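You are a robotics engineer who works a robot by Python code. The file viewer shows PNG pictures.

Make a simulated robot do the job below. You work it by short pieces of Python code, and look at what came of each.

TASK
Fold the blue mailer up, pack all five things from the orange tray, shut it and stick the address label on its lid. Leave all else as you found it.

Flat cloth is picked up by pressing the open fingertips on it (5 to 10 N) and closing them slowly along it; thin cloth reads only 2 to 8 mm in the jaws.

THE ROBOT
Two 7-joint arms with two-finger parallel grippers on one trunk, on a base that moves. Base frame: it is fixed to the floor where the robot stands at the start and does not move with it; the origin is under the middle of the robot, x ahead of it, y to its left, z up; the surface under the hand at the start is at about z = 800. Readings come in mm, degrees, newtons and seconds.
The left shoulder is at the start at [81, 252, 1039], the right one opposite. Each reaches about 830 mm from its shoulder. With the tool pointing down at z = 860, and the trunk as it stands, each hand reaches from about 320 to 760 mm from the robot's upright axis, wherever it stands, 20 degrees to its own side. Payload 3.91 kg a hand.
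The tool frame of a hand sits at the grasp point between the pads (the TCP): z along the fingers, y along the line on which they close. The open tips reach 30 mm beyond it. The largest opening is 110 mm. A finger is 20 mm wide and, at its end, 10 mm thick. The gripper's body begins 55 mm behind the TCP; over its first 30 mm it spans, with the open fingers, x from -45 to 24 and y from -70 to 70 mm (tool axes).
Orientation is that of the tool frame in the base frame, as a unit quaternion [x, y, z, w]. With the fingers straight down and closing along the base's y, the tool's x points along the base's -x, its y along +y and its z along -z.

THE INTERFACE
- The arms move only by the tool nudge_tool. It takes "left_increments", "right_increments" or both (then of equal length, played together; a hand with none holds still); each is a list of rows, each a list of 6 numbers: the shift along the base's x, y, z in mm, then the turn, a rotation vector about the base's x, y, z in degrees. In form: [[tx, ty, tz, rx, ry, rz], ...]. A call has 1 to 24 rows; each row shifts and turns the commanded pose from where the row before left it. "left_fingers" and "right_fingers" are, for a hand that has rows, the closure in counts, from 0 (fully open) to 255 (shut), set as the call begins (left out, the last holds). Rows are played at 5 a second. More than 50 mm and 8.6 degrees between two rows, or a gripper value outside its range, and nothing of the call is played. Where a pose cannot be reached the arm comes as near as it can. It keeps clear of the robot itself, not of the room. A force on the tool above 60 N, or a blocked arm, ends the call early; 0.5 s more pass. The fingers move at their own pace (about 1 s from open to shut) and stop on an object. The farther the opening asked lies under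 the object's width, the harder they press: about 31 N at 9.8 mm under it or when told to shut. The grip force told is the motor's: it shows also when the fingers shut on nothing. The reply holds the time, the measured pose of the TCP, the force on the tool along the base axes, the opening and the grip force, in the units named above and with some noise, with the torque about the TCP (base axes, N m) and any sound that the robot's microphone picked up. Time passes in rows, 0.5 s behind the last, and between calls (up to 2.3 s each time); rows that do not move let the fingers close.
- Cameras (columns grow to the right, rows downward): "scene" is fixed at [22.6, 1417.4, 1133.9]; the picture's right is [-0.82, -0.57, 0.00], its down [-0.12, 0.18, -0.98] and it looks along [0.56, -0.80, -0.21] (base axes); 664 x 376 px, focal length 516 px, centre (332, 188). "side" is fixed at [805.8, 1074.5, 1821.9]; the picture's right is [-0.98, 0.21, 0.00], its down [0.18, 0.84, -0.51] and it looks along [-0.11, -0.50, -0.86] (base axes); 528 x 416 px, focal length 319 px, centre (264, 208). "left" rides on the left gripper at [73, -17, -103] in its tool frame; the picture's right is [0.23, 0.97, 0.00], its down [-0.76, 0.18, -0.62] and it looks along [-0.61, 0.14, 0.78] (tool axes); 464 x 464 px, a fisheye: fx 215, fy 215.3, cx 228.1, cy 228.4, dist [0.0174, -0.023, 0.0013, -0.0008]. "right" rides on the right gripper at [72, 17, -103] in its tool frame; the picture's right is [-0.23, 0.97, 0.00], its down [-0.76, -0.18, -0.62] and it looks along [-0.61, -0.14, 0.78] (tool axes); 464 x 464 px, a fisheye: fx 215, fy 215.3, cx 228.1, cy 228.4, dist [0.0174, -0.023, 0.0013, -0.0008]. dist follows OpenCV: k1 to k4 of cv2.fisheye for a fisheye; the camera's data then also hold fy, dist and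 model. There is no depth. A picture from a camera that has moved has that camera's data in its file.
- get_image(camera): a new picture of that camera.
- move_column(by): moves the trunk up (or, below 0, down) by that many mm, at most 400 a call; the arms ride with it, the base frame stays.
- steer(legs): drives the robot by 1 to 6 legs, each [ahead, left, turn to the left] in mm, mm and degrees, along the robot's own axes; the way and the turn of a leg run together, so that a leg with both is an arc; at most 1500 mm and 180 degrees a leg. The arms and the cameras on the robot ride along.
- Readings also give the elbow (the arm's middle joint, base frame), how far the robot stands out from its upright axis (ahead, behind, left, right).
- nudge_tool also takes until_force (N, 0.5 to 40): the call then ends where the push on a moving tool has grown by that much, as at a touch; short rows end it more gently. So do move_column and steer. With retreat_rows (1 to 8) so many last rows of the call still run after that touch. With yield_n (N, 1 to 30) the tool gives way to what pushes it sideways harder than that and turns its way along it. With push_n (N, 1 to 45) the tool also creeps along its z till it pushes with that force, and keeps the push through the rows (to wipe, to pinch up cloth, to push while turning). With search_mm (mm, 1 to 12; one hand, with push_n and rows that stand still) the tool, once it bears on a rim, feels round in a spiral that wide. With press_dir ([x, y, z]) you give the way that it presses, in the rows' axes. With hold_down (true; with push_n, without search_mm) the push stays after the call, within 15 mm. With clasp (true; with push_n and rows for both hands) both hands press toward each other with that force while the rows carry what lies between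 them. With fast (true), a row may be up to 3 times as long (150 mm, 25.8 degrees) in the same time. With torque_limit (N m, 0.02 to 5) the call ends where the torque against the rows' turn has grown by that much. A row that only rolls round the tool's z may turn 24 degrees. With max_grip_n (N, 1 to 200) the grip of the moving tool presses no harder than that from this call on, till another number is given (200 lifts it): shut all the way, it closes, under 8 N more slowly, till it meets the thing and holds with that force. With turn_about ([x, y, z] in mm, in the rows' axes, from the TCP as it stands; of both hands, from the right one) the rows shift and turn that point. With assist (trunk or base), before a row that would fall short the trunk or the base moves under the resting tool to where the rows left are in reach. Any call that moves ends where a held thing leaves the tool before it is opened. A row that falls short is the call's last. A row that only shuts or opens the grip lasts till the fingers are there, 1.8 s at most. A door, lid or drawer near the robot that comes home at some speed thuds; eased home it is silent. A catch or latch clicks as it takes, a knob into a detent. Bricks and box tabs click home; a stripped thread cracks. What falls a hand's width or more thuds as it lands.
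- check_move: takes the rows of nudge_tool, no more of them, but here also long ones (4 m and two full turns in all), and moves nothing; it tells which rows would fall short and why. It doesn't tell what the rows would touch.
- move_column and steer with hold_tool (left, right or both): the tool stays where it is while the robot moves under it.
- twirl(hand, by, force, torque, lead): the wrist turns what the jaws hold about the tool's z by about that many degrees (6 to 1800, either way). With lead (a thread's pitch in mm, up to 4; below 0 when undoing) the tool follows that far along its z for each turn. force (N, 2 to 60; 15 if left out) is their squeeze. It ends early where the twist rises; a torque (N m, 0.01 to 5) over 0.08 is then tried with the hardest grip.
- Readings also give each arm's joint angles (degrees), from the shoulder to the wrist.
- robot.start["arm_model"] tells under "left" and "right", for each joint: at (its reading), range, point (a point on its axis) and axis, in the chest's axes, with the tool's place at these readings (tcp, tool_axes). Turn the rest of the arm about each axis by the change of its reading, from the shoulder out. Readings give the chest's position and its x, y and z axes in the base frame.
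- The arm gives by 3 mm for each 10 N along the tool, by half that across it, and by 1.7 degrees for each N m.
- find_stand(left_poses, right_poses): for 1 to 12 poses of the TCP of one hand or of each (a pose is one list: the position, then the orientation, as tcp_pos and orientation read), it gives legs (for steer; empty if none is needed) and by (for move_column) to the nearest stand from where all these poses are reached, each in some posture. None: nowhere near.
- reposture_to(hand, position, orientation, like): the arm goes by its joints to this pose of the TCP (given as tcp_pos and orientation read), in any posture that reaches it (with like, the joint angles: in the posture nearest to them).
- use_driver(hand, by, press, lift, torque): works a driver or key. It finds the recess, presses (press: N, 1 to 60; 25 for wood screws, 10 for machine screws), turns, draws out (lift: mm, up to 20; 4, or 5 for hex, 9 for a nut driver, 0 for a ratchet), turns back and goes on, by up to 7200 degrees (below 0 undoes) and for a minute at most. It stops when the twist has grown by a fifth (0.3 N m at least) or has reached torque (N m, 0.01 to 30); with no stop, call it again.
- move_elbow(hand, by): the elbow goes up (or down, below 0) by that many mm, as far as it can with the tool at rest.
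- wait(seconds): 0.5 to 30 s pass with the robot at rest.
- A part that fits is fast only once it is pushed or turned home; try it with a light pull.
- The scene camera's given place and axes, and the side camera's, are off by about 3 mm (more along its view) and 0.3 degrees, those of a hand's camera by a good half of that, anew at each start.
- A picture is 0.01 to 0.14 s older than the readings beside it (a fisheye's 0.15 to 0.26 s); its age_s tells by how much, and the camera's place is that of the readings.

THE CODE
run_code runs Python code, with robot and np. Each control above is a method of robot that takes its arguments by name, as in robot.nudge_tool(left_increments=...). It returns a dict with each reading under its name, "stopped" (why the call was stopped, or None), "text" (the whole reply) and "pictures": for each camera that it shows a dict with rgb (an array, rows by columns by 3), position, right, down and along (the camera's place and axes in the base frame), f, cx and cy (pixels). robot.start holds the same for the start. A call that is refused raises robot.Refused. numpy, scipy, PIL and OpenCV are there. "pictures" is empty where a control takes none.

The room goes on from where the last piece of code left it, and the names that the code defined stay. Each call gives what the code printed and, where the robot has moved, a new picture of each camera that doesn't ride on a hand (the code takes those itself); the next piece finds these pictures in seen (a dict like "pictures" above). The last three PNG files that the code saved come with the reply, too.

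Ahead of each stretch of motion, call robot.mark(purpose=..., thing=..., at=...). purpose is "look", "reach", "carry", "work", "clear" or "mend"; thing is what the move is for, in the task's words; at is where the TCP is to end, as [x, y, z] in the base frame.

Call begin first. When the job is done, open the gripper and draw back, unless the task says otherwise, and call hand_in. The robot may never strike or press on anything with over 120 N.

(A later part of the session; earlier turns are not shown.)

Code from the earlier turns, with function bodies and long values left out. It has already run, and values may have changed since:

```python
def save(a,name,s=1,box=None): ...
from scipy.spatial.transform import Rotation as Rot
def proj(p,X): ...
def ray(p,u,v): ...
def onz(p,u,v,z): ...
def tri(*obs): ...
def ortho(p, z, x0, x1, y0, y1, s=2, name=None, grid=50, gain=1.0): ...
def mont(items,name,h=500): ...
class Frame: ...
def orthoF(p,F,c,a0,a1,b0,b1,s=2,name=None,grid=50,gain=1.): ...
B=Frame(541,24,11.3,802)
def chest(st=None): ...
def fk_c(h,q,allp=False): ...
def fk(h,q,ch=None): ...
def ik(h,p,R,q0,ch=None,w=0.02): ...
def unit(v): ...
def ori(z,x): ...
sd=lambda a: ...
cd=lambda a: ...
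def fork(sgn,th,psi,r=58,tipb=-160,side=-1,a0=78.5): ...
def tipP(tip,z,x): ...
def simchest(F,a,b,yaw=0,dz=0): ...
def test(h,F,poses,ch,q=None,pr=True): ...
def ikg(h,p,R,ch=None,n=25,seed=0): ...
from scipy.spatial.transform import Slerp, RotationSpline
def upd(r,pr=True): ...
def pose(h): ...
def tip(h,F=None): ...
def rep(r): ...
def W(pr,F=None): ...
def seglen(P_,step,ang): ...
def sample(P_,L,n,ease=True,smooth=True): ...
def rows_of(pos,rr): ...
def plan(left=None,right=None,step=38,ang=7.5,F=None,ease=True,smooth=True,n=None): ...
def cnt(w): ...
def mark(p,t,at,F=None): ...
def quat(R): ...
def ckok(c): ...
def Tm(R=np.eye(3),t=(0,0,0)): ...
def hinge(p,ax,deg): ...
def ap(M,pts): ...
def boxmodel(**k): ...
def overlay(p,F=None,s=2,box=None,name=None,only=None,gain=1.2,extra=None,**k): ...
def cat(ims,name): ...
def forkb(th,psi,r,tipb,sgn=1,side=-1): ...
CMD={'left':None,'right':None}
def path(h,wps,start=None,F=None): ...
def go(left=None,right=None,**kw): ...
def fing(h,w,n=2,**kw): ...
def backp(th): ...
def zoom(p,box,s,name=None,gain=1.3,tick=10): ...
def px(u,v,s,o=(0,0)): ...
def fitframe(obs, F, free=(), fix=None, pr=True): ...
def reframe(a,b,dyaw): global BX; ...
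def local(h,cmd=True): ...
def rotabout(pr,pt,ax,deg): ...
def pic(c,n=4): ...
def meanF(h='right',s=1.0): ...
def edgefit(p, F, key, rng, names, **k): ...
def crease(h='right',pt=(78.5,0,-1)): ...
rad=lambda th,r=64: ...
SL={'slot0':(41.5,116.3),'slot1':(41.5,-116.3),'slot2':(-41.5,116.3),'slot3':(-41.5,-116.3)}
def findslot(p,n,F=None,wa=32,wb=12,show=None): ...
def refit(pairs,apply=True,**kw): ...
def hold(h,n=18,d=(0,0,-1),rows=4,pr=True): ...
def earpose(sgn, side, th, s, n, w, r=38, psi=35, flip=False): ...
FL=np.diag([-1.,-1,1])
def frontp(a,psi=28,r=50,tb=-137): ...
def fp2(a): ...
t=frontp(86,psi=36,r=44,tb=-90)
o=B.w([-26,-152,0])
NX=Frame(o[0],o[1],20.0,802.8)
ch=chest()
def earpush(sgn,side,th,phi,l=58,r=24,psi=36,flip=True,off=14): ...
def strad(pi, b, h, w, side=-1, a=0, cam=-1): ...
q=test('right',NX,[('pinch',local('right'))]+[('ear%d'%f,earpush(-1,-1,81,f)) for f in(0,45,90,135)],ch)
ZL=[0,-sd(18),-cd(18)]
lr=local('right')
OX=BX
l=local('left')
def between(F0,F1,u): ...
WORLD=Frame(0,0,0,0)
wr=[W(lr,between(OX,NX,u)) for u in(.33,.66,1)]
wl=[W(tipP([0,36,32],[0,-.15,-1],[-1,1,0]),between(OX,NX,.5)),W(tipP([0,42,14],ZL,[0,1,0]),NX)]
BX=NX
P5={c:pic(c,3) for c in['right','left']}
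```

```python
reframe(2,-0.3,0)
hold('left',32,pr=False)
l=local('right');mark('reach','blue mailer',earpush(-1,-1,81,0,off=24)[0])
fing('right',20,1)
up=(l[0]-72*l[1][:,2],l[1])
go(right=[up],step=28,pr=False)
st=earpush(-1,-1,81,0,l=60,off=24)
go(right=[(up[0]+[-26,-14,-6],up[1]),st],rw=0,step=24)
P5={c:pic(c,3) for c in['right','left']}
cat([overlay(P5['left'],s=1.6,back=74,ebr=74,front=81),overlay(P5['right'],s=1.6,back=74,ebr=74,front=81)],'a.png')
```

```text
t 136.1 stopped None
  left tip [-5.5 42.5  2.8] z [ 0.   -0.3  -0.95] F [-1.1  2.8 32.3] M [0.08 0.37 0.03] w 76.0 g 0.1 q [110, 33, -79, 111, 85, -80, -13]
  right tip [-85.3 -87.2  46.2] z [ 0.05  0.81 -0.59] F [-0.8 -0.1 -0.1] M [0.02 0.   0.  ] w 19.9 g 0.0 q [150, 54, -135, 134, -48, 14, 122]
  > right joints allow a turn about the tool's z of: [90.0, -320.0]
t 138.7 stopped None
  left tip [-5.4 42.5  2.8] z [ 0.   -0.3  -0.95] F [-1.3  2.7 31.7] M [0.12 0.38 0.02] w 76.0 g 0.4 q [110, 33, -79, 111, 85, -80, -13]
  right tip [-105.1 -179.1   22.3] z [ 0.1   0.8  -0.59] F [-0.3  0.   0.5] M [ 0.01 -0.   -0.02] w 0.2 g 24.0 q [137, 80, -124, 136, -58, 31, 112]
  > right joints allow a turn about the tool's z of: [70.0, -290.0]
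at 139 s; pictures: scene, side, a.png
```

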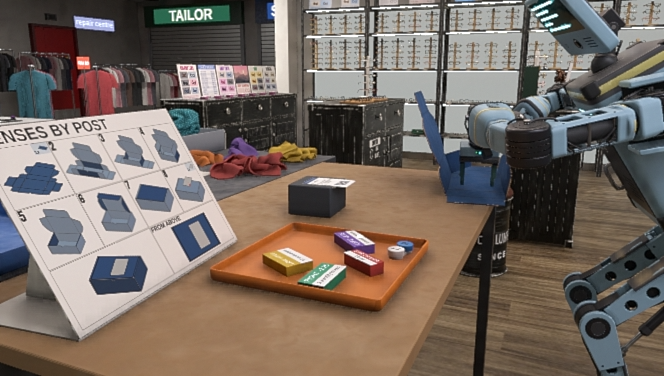

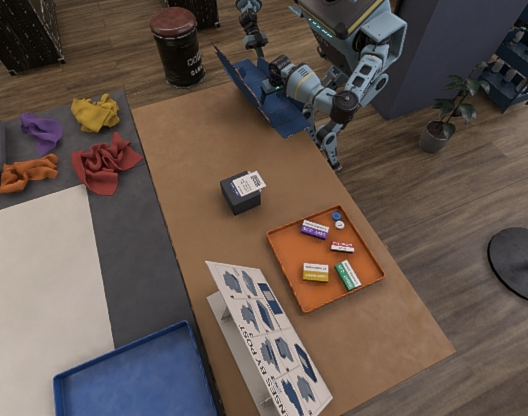

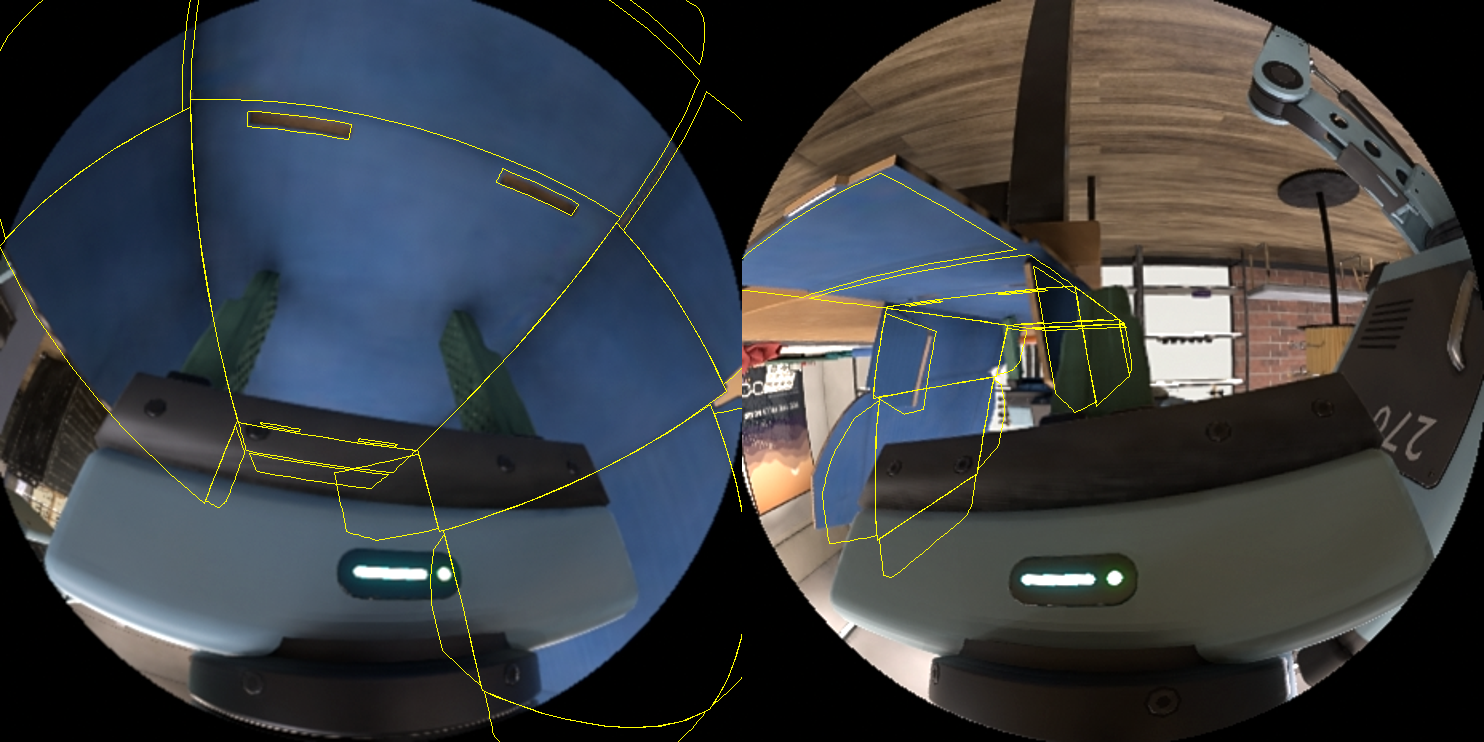

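```python
wps=[earpush(-1,-1,81,f,l=57) for f in(0,15,30,45,60,75,90,105,120,132,142)]
mark('work','blue mailer',wps[-1][0])
go(right=wps,step=8,until_force=6.5,still=1)
P5={c:pic(c,3) for c in['right','left']}
cat([overlay(P5['left'],s=1.6,back=74,ebr=74,front=77,efr=135),overlay(P5['right'],s=1.6,back=74,ebr=74,front=77,efr=135,gain=1.8)],'a.png')
```

```text
t 145.5 stopped None
  left tip [-5.4 42.5  2.8] z [ 0.   -0.3  -0.95] F [-1.   3.1 32.1] M [0.12 0.37 0.02] w 76.0 g 0.4 q [110, 33, -79, 111, 85, -80, -13]
  right tip [-37.5 -77.3  32.8] z [ 0.11  0.8  -0.58] F [ 0.1 -0.9  0.4] M [ 0.    0.   -0.05] w 0.2 g 24.4 q [139, 52, -124, 126, -59, 16, 127]
  > right joints allow a turn about the tool's z of: [130.0, -310.0]
at 145 s; pictures: scene, side, a.png
```

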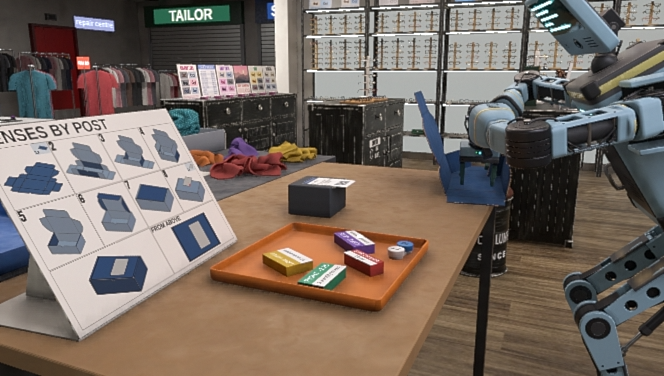

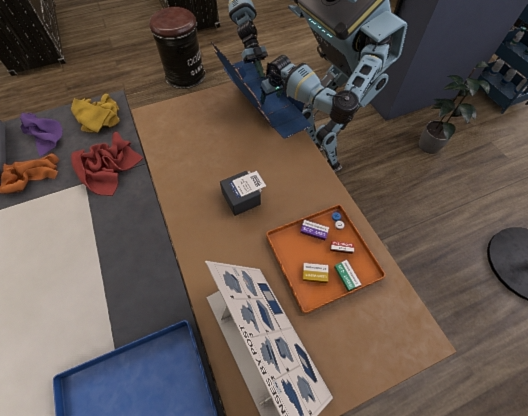

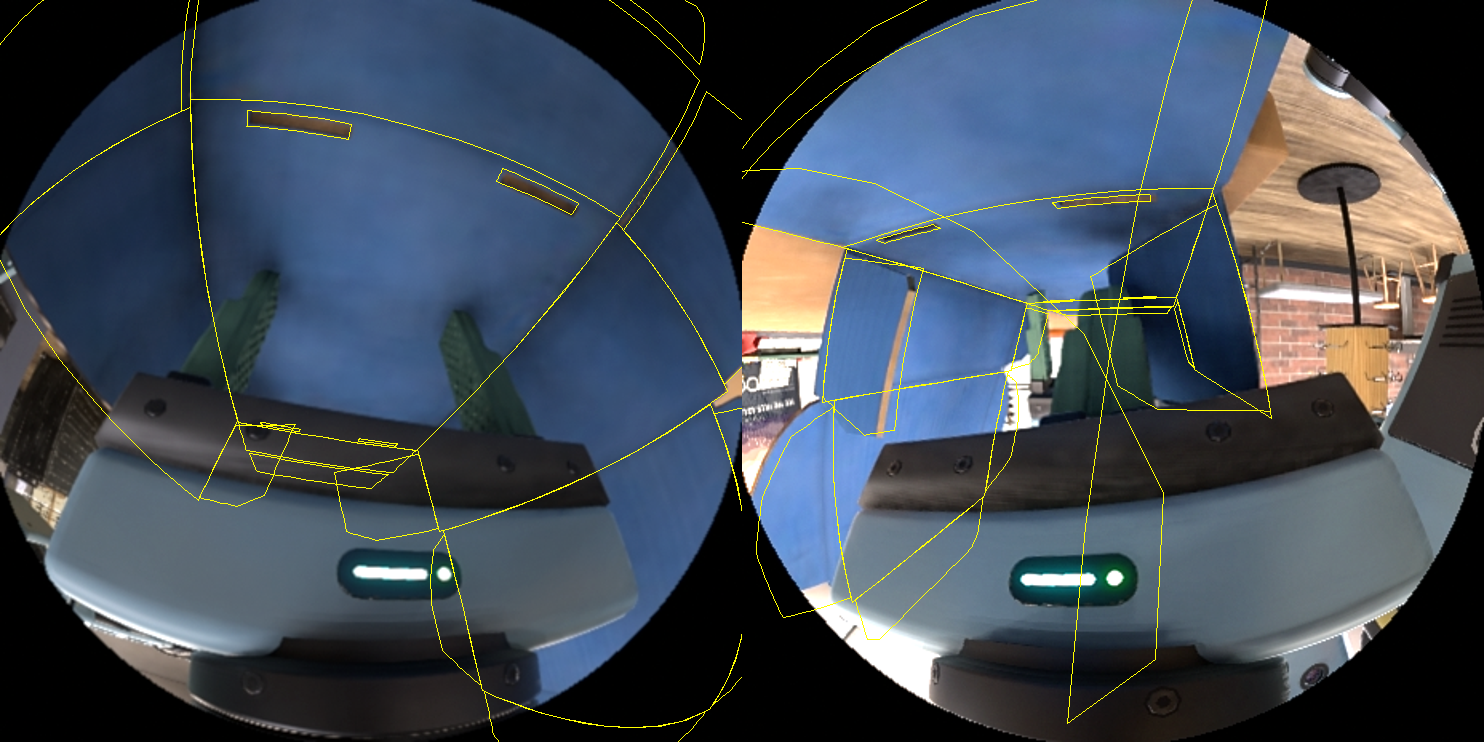

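```python
upd(robot.wait(seconds=4),pr=False)
l=local('right')
w1=(l[0]+[8,-55,4],l[1]);w2=(l[0]+[-12,-115,40],l[1])
e0=strad(0,-212,-11,110,a=-118,cam=1);e1=strad(0,-208,-11,110,a=-40,cam=1)
mid=(e0[0]+[10,0,45],Slerp([0,1],Rot.from_matrix([l[1],e0[1]]))(0.7).as_matrix())
mark('reach','blue mailer',e1[0])
go(right=[w1,w2],step=28,pr=False)
go(right=[mid,e0,(e0[0]+[25,1,0],e0[1]),e1],rw=110,step=30)
P5={c:pic(c,3) for c in['right','left','scene']}
cat([overlay(P5['scene'],s=5,box=(405,80,560,220),back=73,ebr=70,front=81,efr=76),overlay(P5['right'],s=2,back=73,ebr=70,front=81,efr=76,gain=1.5)],'a.png')
```

```text
t 154.7 stopped None
  left tip [-5.4 42.3  2.8] z [-0.   -0.3  -0.95] F [-0.7  2.8 32.4] M [ 0.1   0.36 -0.02] w 76.0 g 0.1 q [110, 33, -79, 111, 85, -80, -13]
  right tip [ -40.7 -204.9   46.5] z [0.   1.   0.01] F [ 0.   0.1 -0.3] M [-0.   -0.01  0.01] w 109.8 g 0.1 q [115, 70, -115, 104, 10, 58, -38]
  > right joints allow a turn about the tool's z of: [220.0, -150.0]
at 155 s; pictures: scene, side, a.png
```

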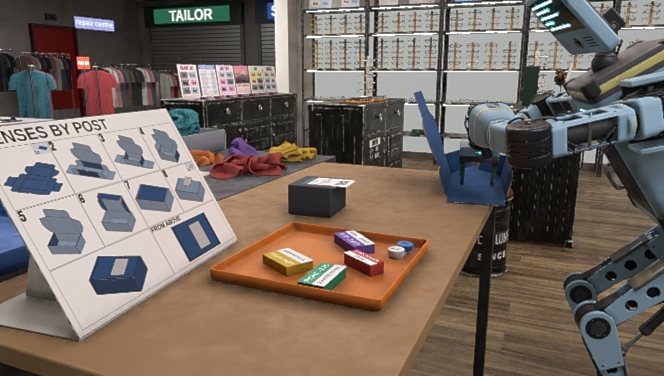

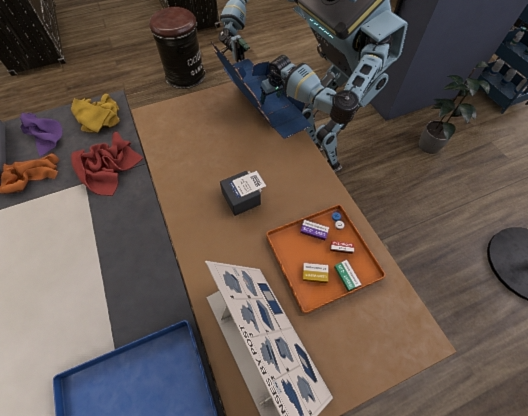

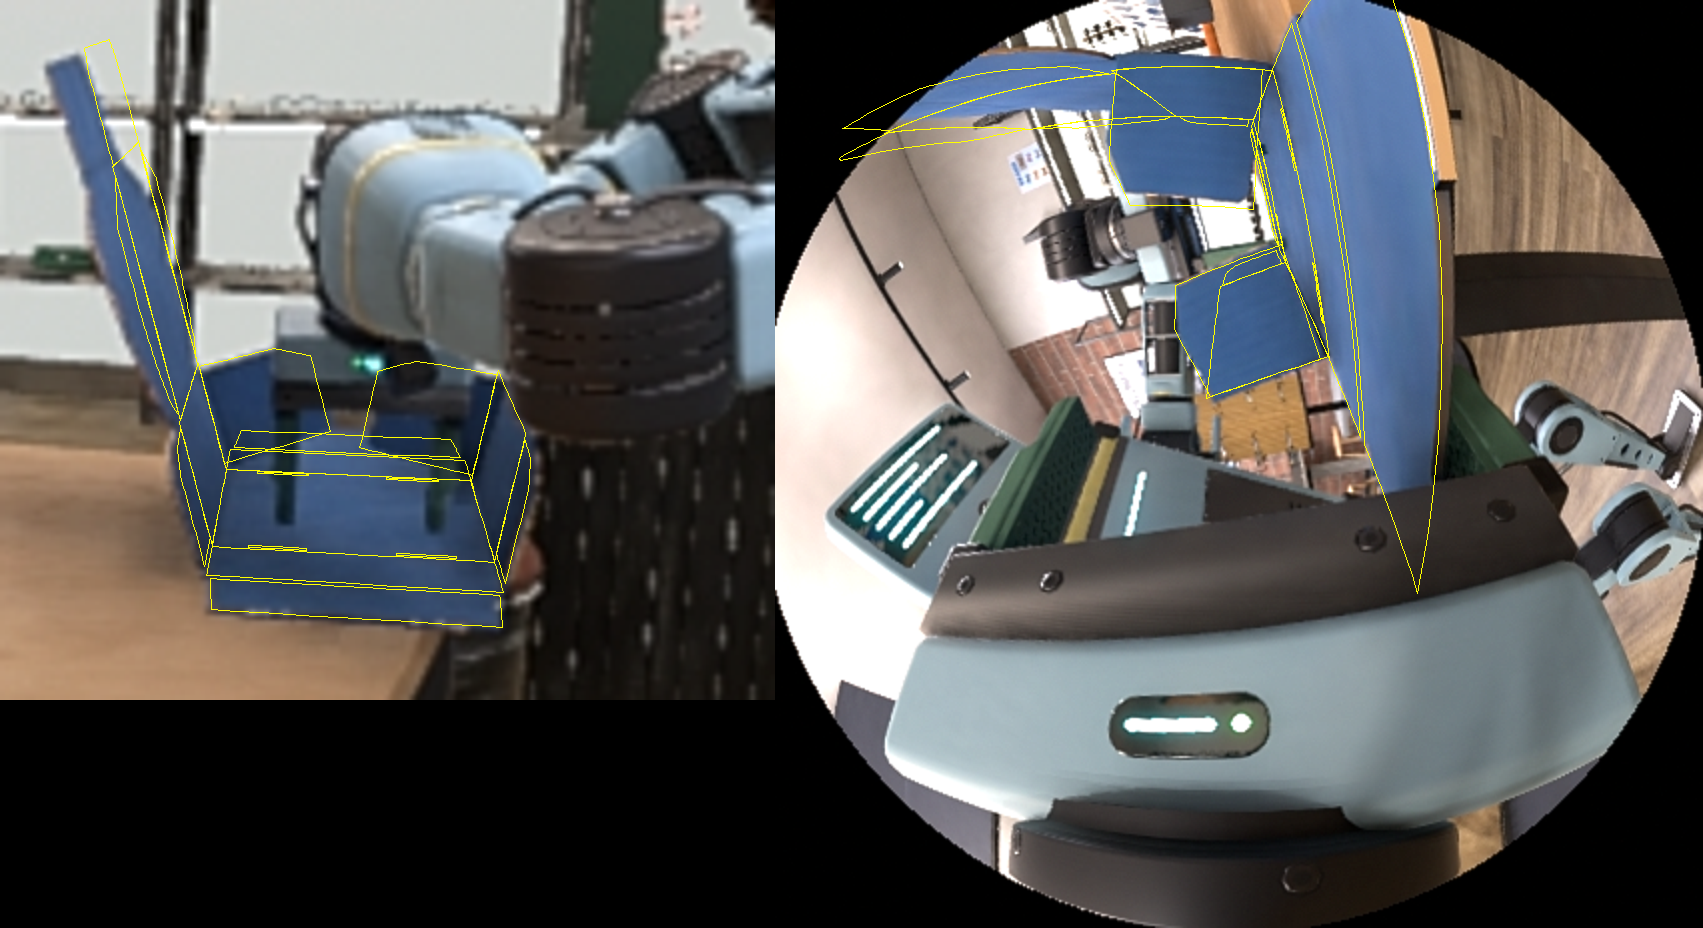

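```python
def sidep(sg,w=110,side=-1,cam=1,a=None):
    R=np.interp(sg,[0,10,20,30,45,90],[84,83,77,70,64,62]);a=np.interp(sg,[0,60],[-40,-15]) if a is None else a
    return strad(0,side*(123+R*cd(sg)+3*sd(sg)),R*sd(sg)-3*cd(sg)-1.5,w,side=side,a=a,cam=cam)
wps=[sidep(s) for s in range(0,91,10)]
mark('work','blue mailer',wps[-1][0])
go(right=wps,step=8,until_force=9,still=1)
P5={c:pic(c,3) for c in['right','left','scene','side']}
K=dict(back=71,ebr=90,front=81,efr=90,sr=90)
cat([overlay(P5['scene'],s=5,box=(405,80,560,220),**K),overlay(P5['right'],s=2,gain=1.5,**K)],'a.png')
overlay(P5['side'],s=6,box=(200,10,340,150),name='b.png',only=[],gain=1.6)
```

```text
t 157.4 stopped stopped in row 8 (right hand): the force on the tool changed by as much as was asked; the commanded pose now lies on the row's line, as far along as the tool got
  left tip [-5.4 42.3  2.8] z [ 0.   -0.3  -0.95] F [-0.9  4.4 32.2] M [ 0.14  0.43 -0.01] w 76.0 g 0.2 q [109, 33, -79, 111, 84, -80, -14]
  right tip [ -31.7 -190.6   86.2] z [0. 1. 0.] F [-1.5 -4.9 -0.6] M [-0.27  0.08  0.  ] w 109.8 g 0.1 q [119, 70, -114, 108, 10, 55, -31]
  > right joints allow a turn about the tool's z of: [220.0, -150.0]
  > stopped in row 8 (right hand): the force on the tool changed by as much as was asked; the commanded pose now lies on the row's line, as far along as the tool got
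at 157 s; pictures: scene, side, a.png, b.png
```

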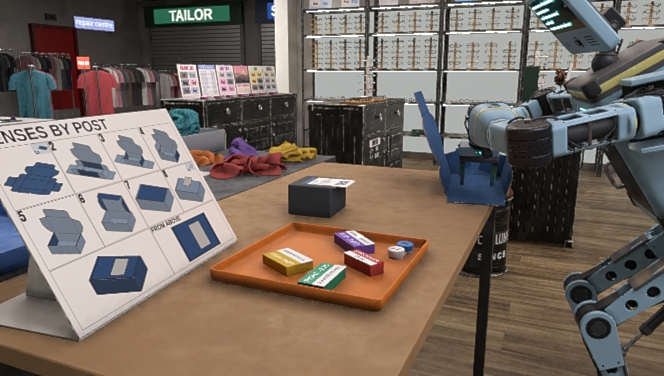

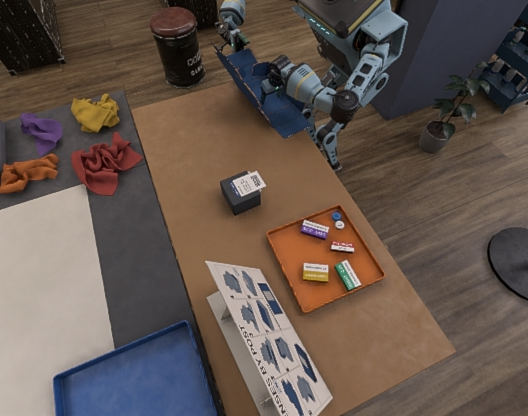

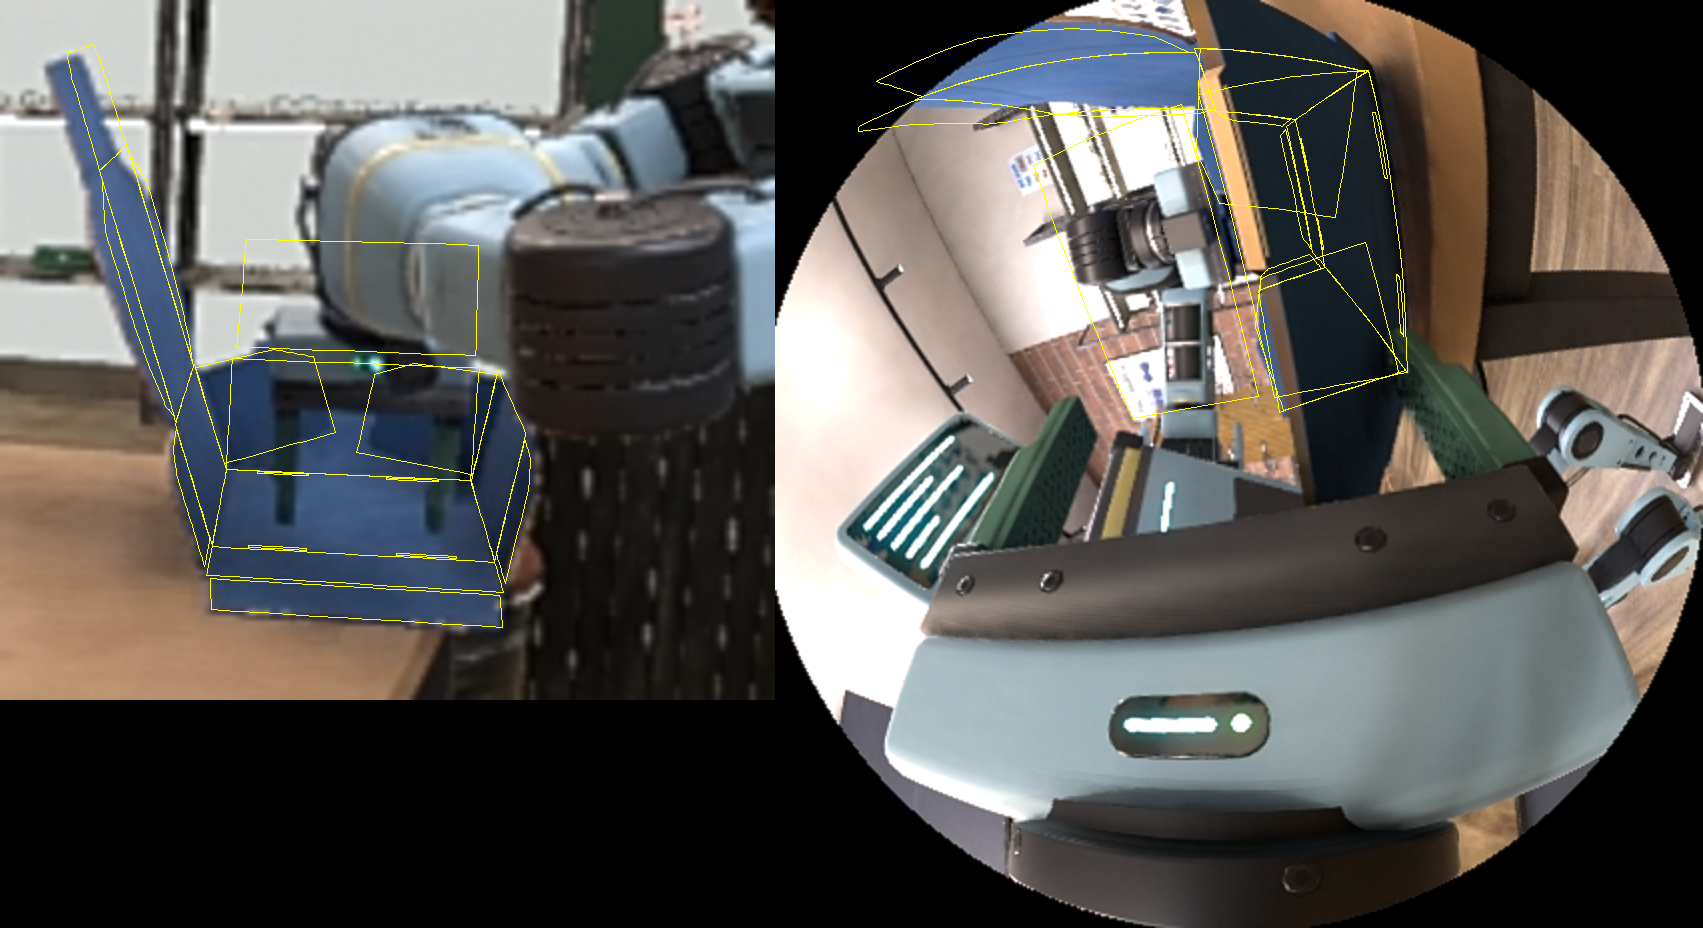

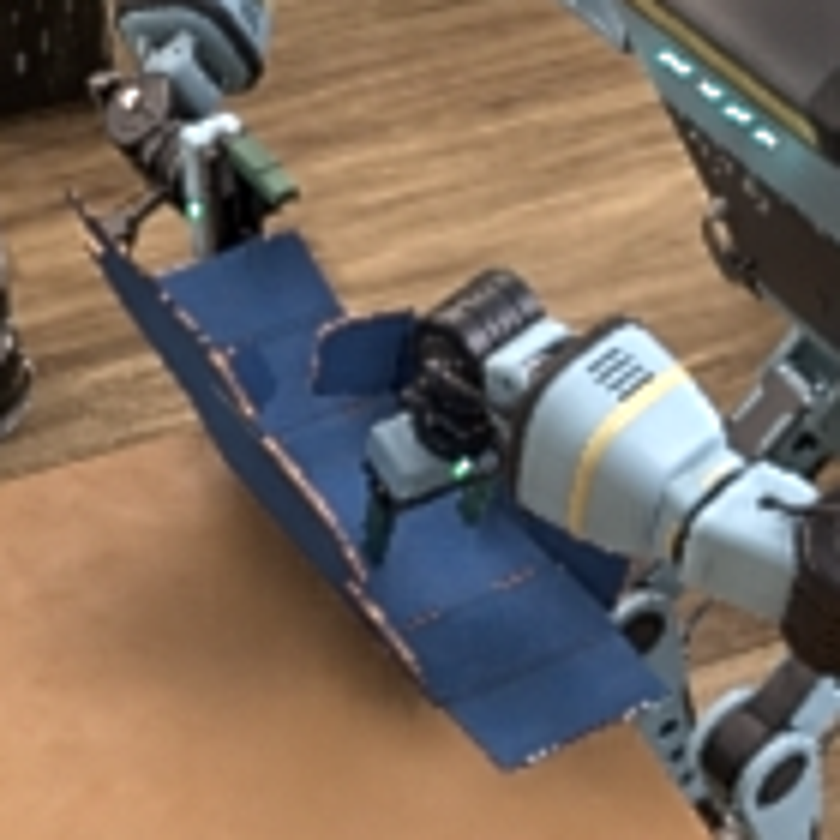

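```python
def sidep(sg,w=110,side=-1,cam=1,a=-28,R=77):
    return strad(0,side*(123+R*cd(sg)+3*sd(sg)),R*sd(sg)-3*cd(sg)-1.5,w,side=side,a=a,cam=cam)
wps=[sidep(s,a=-30,R=R) for s,R in[(30,77),(40,77),(50,77),(60,77),(70,76),(80,75),(89,73)]]
go(right=wps,step=8,until_force=9,still=1)
P5={c:pic(c,3) for c in['right','left','scene','side']}
K=dict(back=70,ebr=90,front=81,efr=90,sr=90)
cat([overlay(P5['scene'],s=5,box=(405,80,560,220),**K),overlay(P5['right'],s=2,gain=1.5,**K)],'a.png')
overlay(P5['side'],s=6,box=(200,10,340,150),name='b.png',only=[],gain=1.6)
```

```text
t 161.2 stopped None
  left tip [-5.4 42.4  2.8] z [ 0.   -0.3  -0.95] F [ 0.2  2.2 32.4] M [0.05 0.38 0.02] w 76.0 g 0.0 q [109, 33, -79, 111, 84, -80, -13]
  right tip [ -26.6 -124.9  125.1] z [0.   1.   0.01] F [-1.3 -0.6  0.8] M [-0.05  0.08  0.03] w 109.7 g 0.2 q [121, 65, -109, 114, 12, 43, -29]
  > right joints allow a turn about the tool's z of: [220.0, -210.0]
at 161 s; pictures: scene, side, a.png, b.png
```

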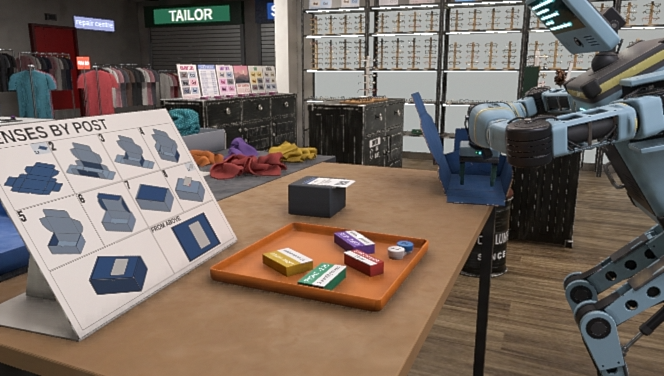

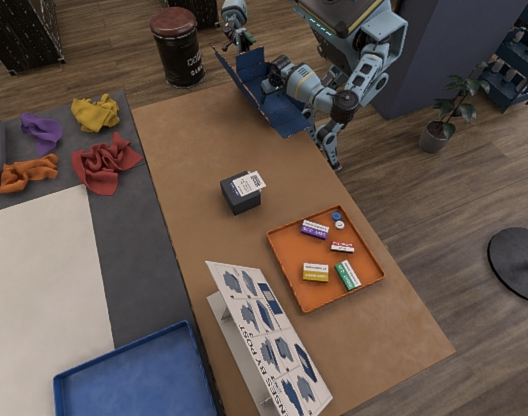

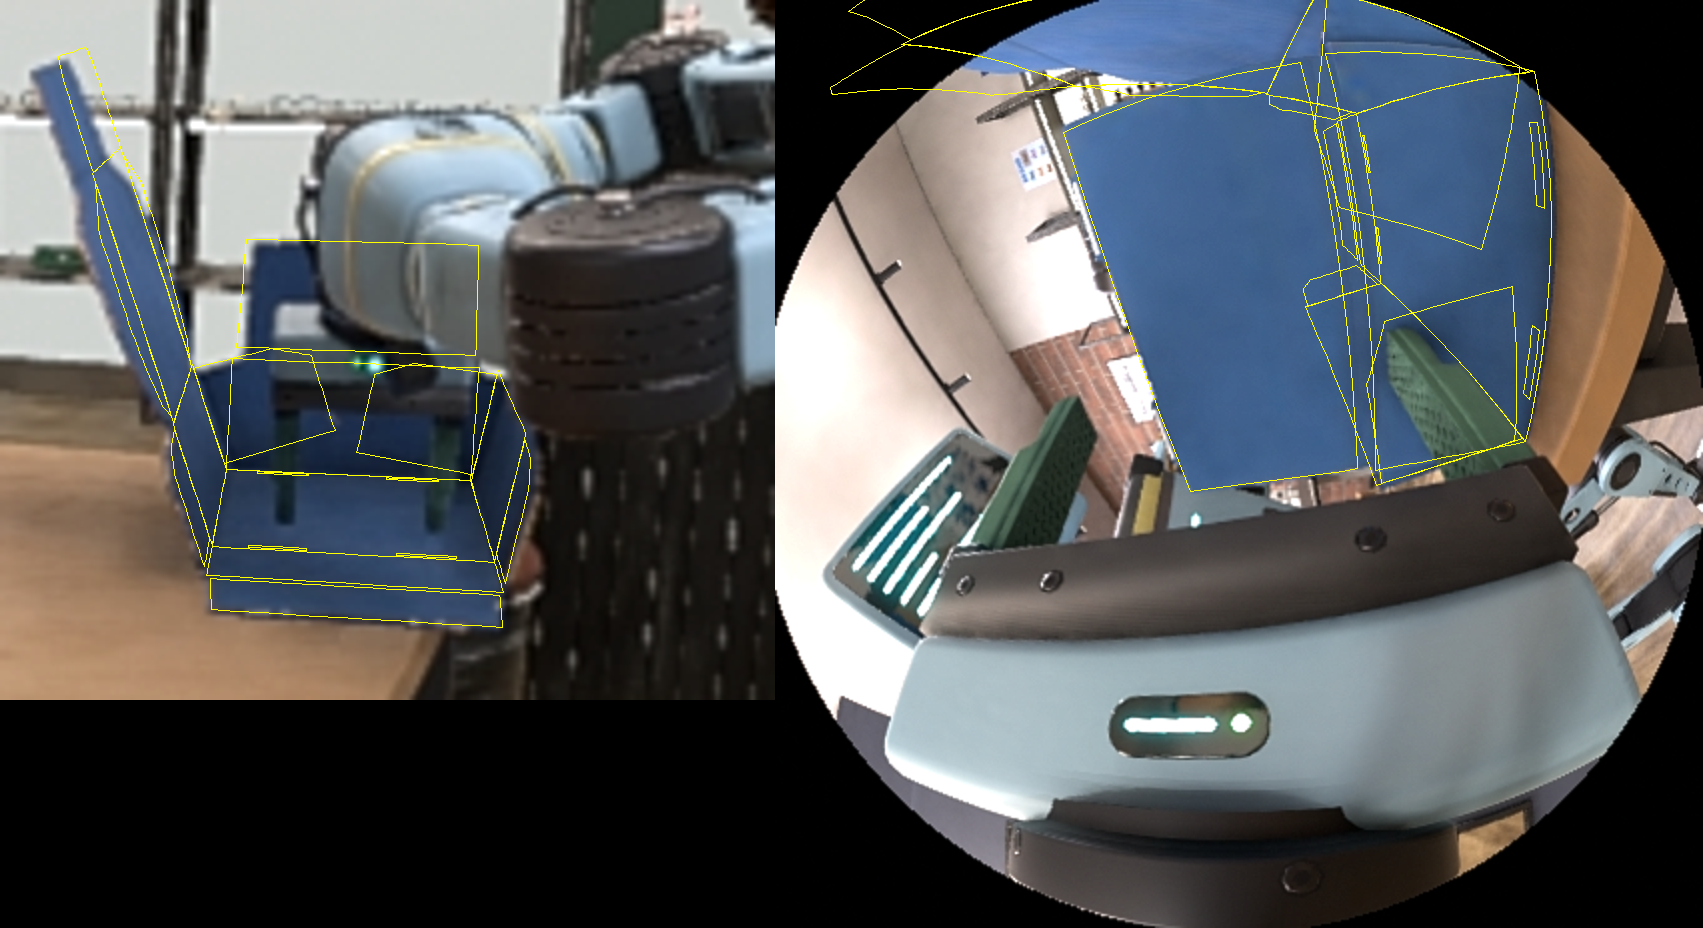

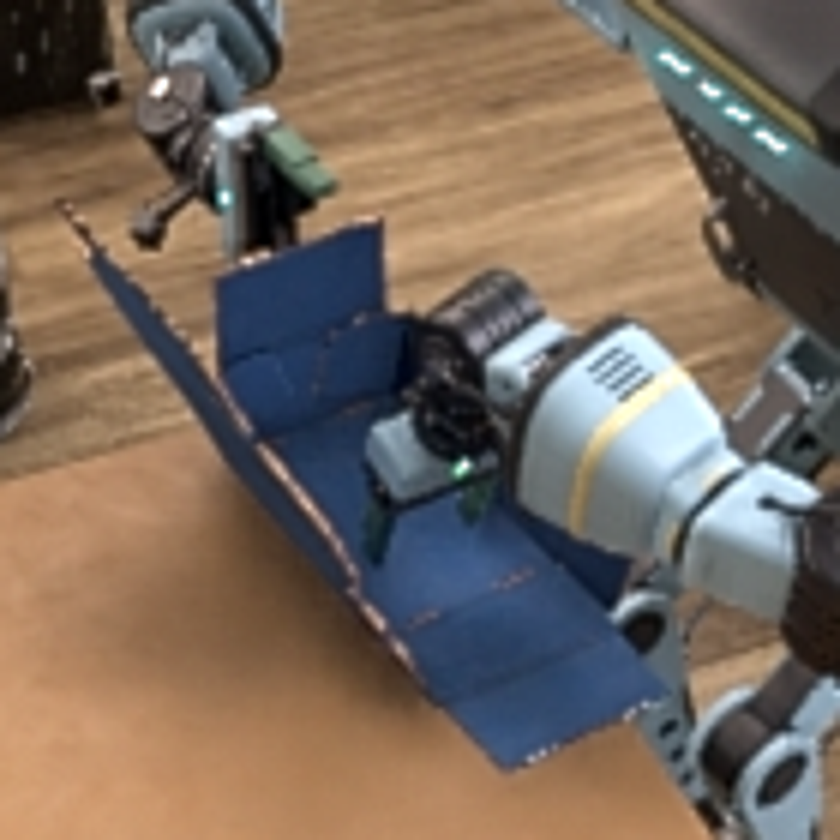

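```python
A_=-22
def st(pi,h,w,b=-127): return strad(pi,b,h,w,a=A_,cam=1)
wps=[st(p_,62,60) for p_ in range(10,91,10)]
mark('work','blue mailer',st(90,25,10)[0])
print(go(right=[st(0,64,60)]+wps+[st(90,25,45)],dry=True)['text'])
# narrow the jaws about the lower finger
go(right=[st(0,64,60)],rw=60,n=3,ease=False)
go(right=wps,ang=5,until_force=12,still=1)
P5={c:pic(c,3) for c in['right','left','scene','side']}
K=dict(back=70,ebr=90,front=81,efr=90,sr=90,rr=105)
cat([overlay(P5['side'],s=6,box=(200,10,340,150),only=[],gain=1.6),overlay(P5['right'],s=2,gain=1.8,**K)],'a.png')
```

```text
15 rows every row is in reach
every row is in reach
t 162.2 stopped None
  left tip [-5.4 42.4  2.8] z [ 0.   -0.3  -0.95] F [-1.3  2.  32.1] M [0.1  0.36 0.01] w 76.0 g 0.0 q [109, 33, -79, 111, 84, -80, -14]
  right tip [ -21.1 -124.1   93.4] z [0.   1.   0.01] F [-0.5 -1.9  1.3] M [-0.02  0.02 -0.01] w 60.1 g 0.0 q [117, 62, -110, 110, 14, 45, -34]
  > right joints allow a turn about the tool's z of: [230.0, -200.0]
t 166.1 stopped stopped in row 16 (right hand): the force on the tool changed by as much as was asked; the commanded pose now lies on the row's line, as far along as the tool got
  left tip [-5.3 42.3  2.8] z [ 0.   -0.31 -0.95] F [-1.3  3.5 31.1] M [ 0.08  0.41 -0.02] w 76.0 g 0.3 q [110, 33, -79, 111, 84, -80, -13]
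  right tip [-18.7 -97.1  78.8] z [ 0.01  0.37 -0.93] F [-0.  -1.8  2.9] M [ 0.09  0.03 -0.01] w 60.4 g 0.1 q [161, 34, -129, 117, -56, 44, 59]
  > right joints allow a turn about the tool's z of: [120.0, -240.0]
  > stopped in row 16 (right hand): the force on the tool changed by as much as was asked; the commanded pose now lies on the row's line, as far along as the tool got
at 166 s; pictures: scene, side, a.png
```

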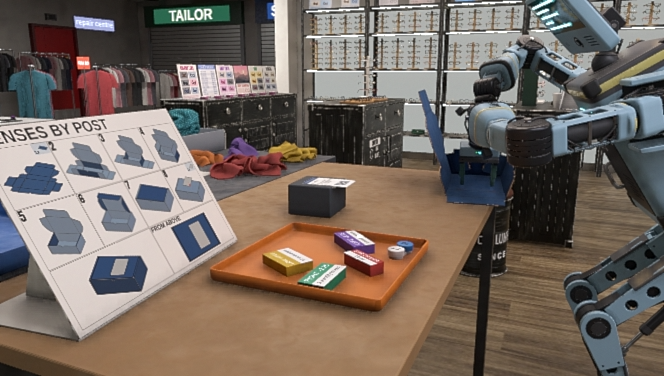

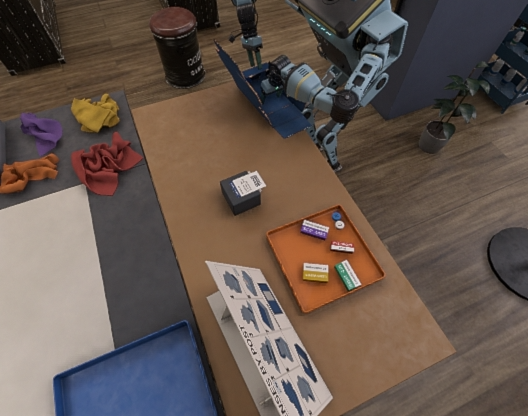

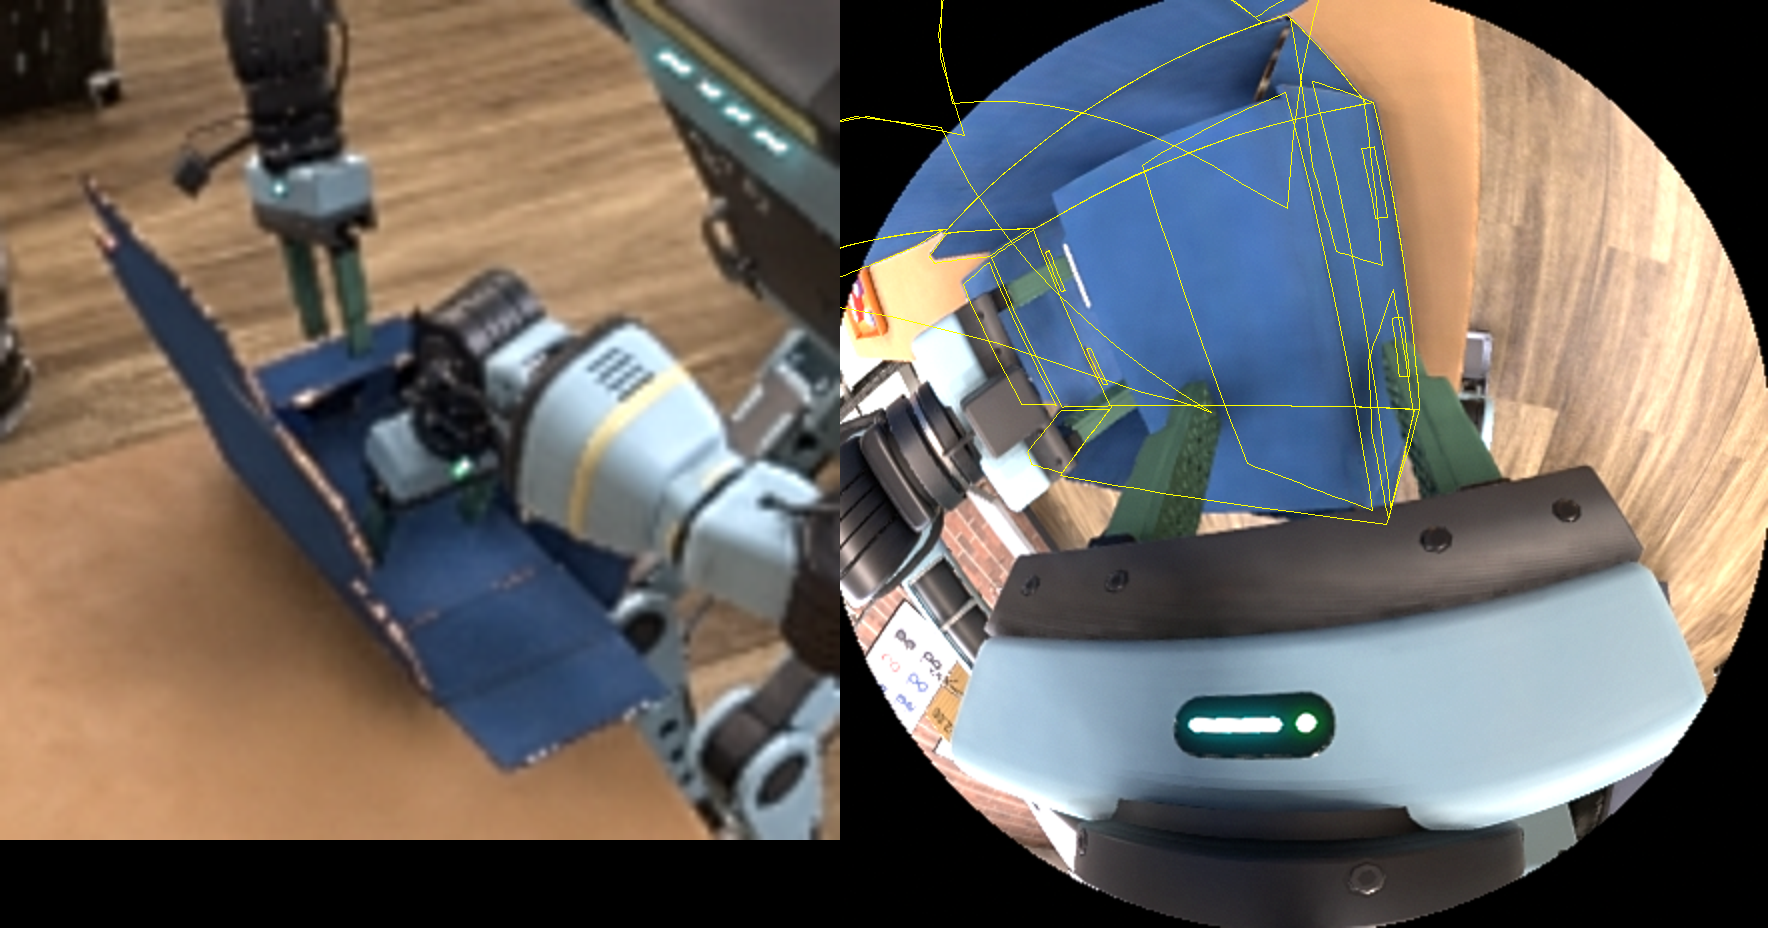

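```python
def leftb(th,psi=42,r=41,tb=164):
    p,R=forkb(th,psi,r,tb,sgn=1,side=1);return p,R@FL
CMD['right']=None;CMD['left']=None
l=local('right');go(right=[(l[0]+[0,0,-1.8],l[1])],n=1,still=1);CMD['right']=None
t=leftb(68);pre=(t[0]-58*t[1][:,2],t[1]);l=local('left')
wl=[(l[0]+[0,22,60],l[1]),(l[0]+[15,130,100],l[1]),(pre[0]+[-45,35,12],pre[1]),pre]
wl=[(p+[0,0,8],R) for p,R in wl]   # the aim still lies below the tips from the press
mark('reach','blue mailer',t[0])
go(left=wl,lw=30,step=38);CMD['left']=None
P5={c:pic(c,3) for c in['right','left','scene','side']}
K=dict(back=68,ebr=115,front=81,efr=90,sr=90,rr=80)
cat([overlay(P5['left'],s=2,gain=1.5,**K),overlay(P5['right'],s=2,gain=1.8,**K)],'a.png');print(pre[0]+30*pre[1][:,2])
```

```text
t 166.7 stopped None
  left tip [-5.3 42.3  2.8] z [ 0.   -0.31 -0.95] F [-0.2  1.9 31.8] M [ 0.08  0.32 -0.04] w 76.0 g 0.2 q [109, 33, -80, 111, 84, -79, -14]
  right tip [-18.  -96.7  78.1] z [ 0.01  0.38 -0.93] F [ 0.  -0.9  5.3] M [ 0.18  0.02 -0.01] w 60.7 g 0.5 q [159, 34, -128, 117, -58, 44, 61]
  > right joints allow a turn about the tool's z of: [120.0, -240.0]
t 169.7 stopped None
  left tip [107.2 206.4  66.4] z [-0.26 -0.74 -0.62] F [ 0.4  0.7 -0.4] M [0.03 0.01 0.01] w 29.8 g 0.0 q [105, 43, -65, 66, 125, -93, -56]
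  right tip [-17.6 -97.2  77.2] z [ 0.01  0.38 -0.93] F [ 0.1 -0.8  4.5] M [0.15 0.04 0.05] w 60.6 g 0.8 q [159, 34, -128, 117, -58, 44, 60]
  > left joints allow a turn about the tool's z of: [120.0, -240.0]
[108.39719308 207.10239988  72.99814954]
at 170 s; pictures: scene, side, a.png
```

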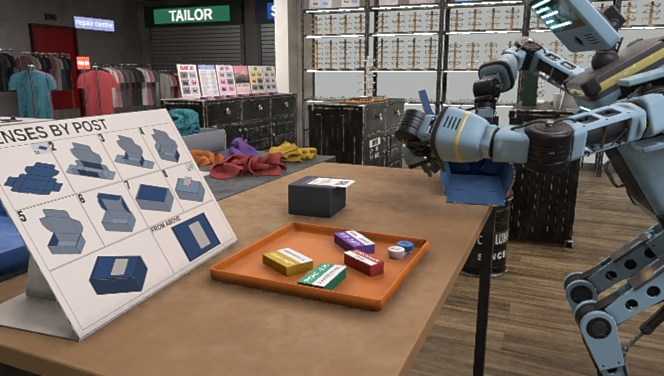

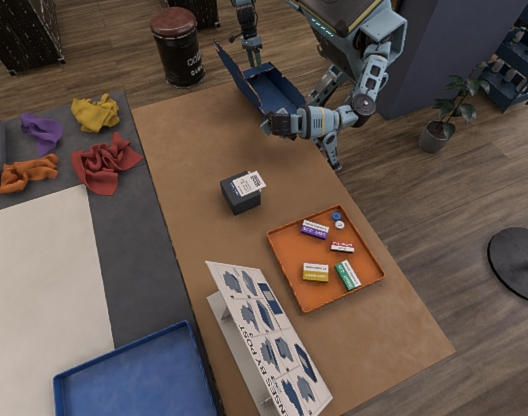

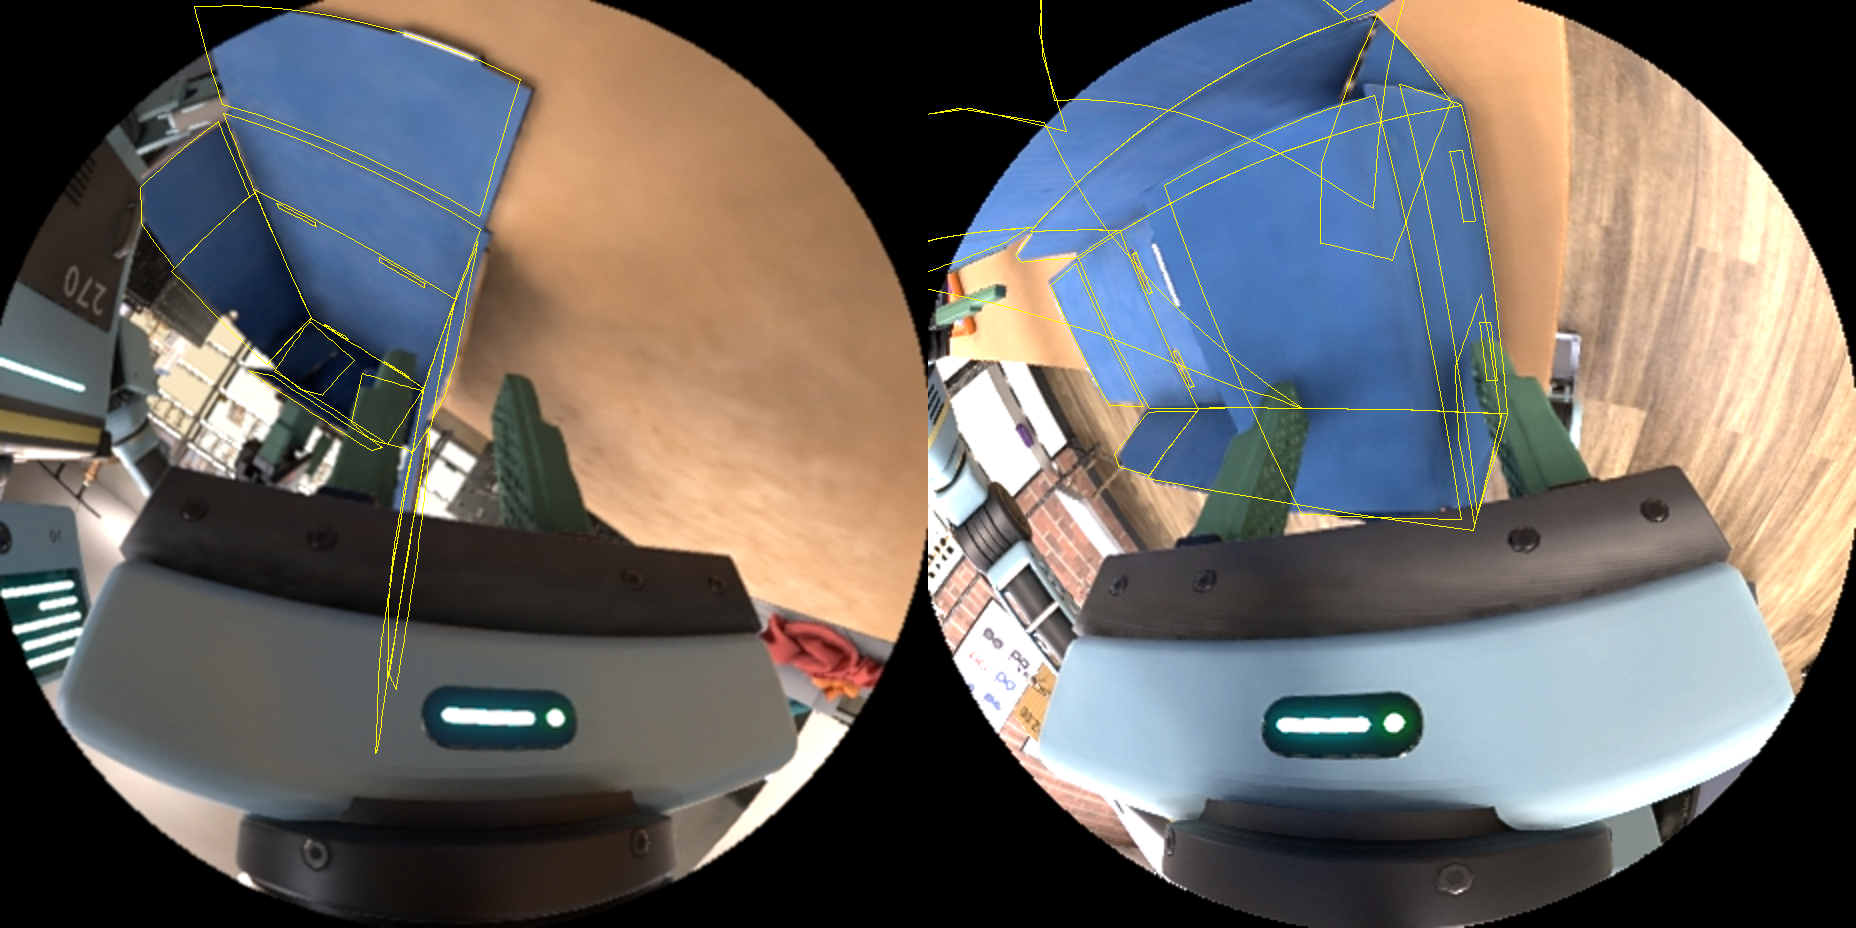

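```python
def lb(th): t=leftb(th);return (t[0]+[2,0,0],t[1])
go(left=[lb(68)],step=16,pr=False)
fing('left',0,1,max_grip_n=40)
mark('work','blue mailer',lb(90)[0])
go(left=[lb(a) for a in(74,80,86,90)],ang=4,still=2)
P5={c:pic(c,3) for c in['right','left','scene','side']}
K=dict(back=90,ebr=90,front=81,efr=90,sr=90,rr=80)
cat([overlay(P5['left'],s=2,gain=1.5,**K),overlay(P5['right'],s=2,gain=1.8,**K)],'a.png')
cat([zoom(P5['left'],(110,120,240,240),6,gain=3),zoom(P5['side'],(215,30,315,130),7,gain=2)],'b.png')
```

```text
t 171.8 stopped None
  left tip [ 99.3 165.2  37.7] z [-0.24 -0.74 -0.63] F [-1.9 -0.3  2.8] M [-0.05 -0.54 -0.19] w 2.7 g 31.5 q [102, 41, -65, 72, 122, -86, -54]
  right tip [-16.1 -97.7  77.7] z [ 0.02  0.38 -0.93] F [ 1.3 -1.5  5.7] M [ 0.26  0.02 -0.05] w 60.6 g 0.2 q [159, 34, -128, 117, -58, 44, 61]
  > left joints allow a turn about the tool's z of: [120.0, -240.0]
t 173.7 stopped None
  left tip [ 83.9 167.9  40.1] z [ 0.   -0.74 -0.67] F [2.5 4.1 2.4] M [-0.1   0.55  0.12] w 2.5 g 31.2 q [97, 52, -63, 93, 115, -68, -58]
  right tip [-17.  -98.8  77.6] z [ 0.01  0.38 -0.93] F [-2.9 -8.8  8.2] M [0.18 0.06 0.13] w 59.6 g 0.0 q [159, 35, -128, 117, -57, 45, 60]
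  > left joints allow a turn about the tool's z of: [110.0, -240.0]
at 174 s; pictures: scene, side, a.png, b.png
```

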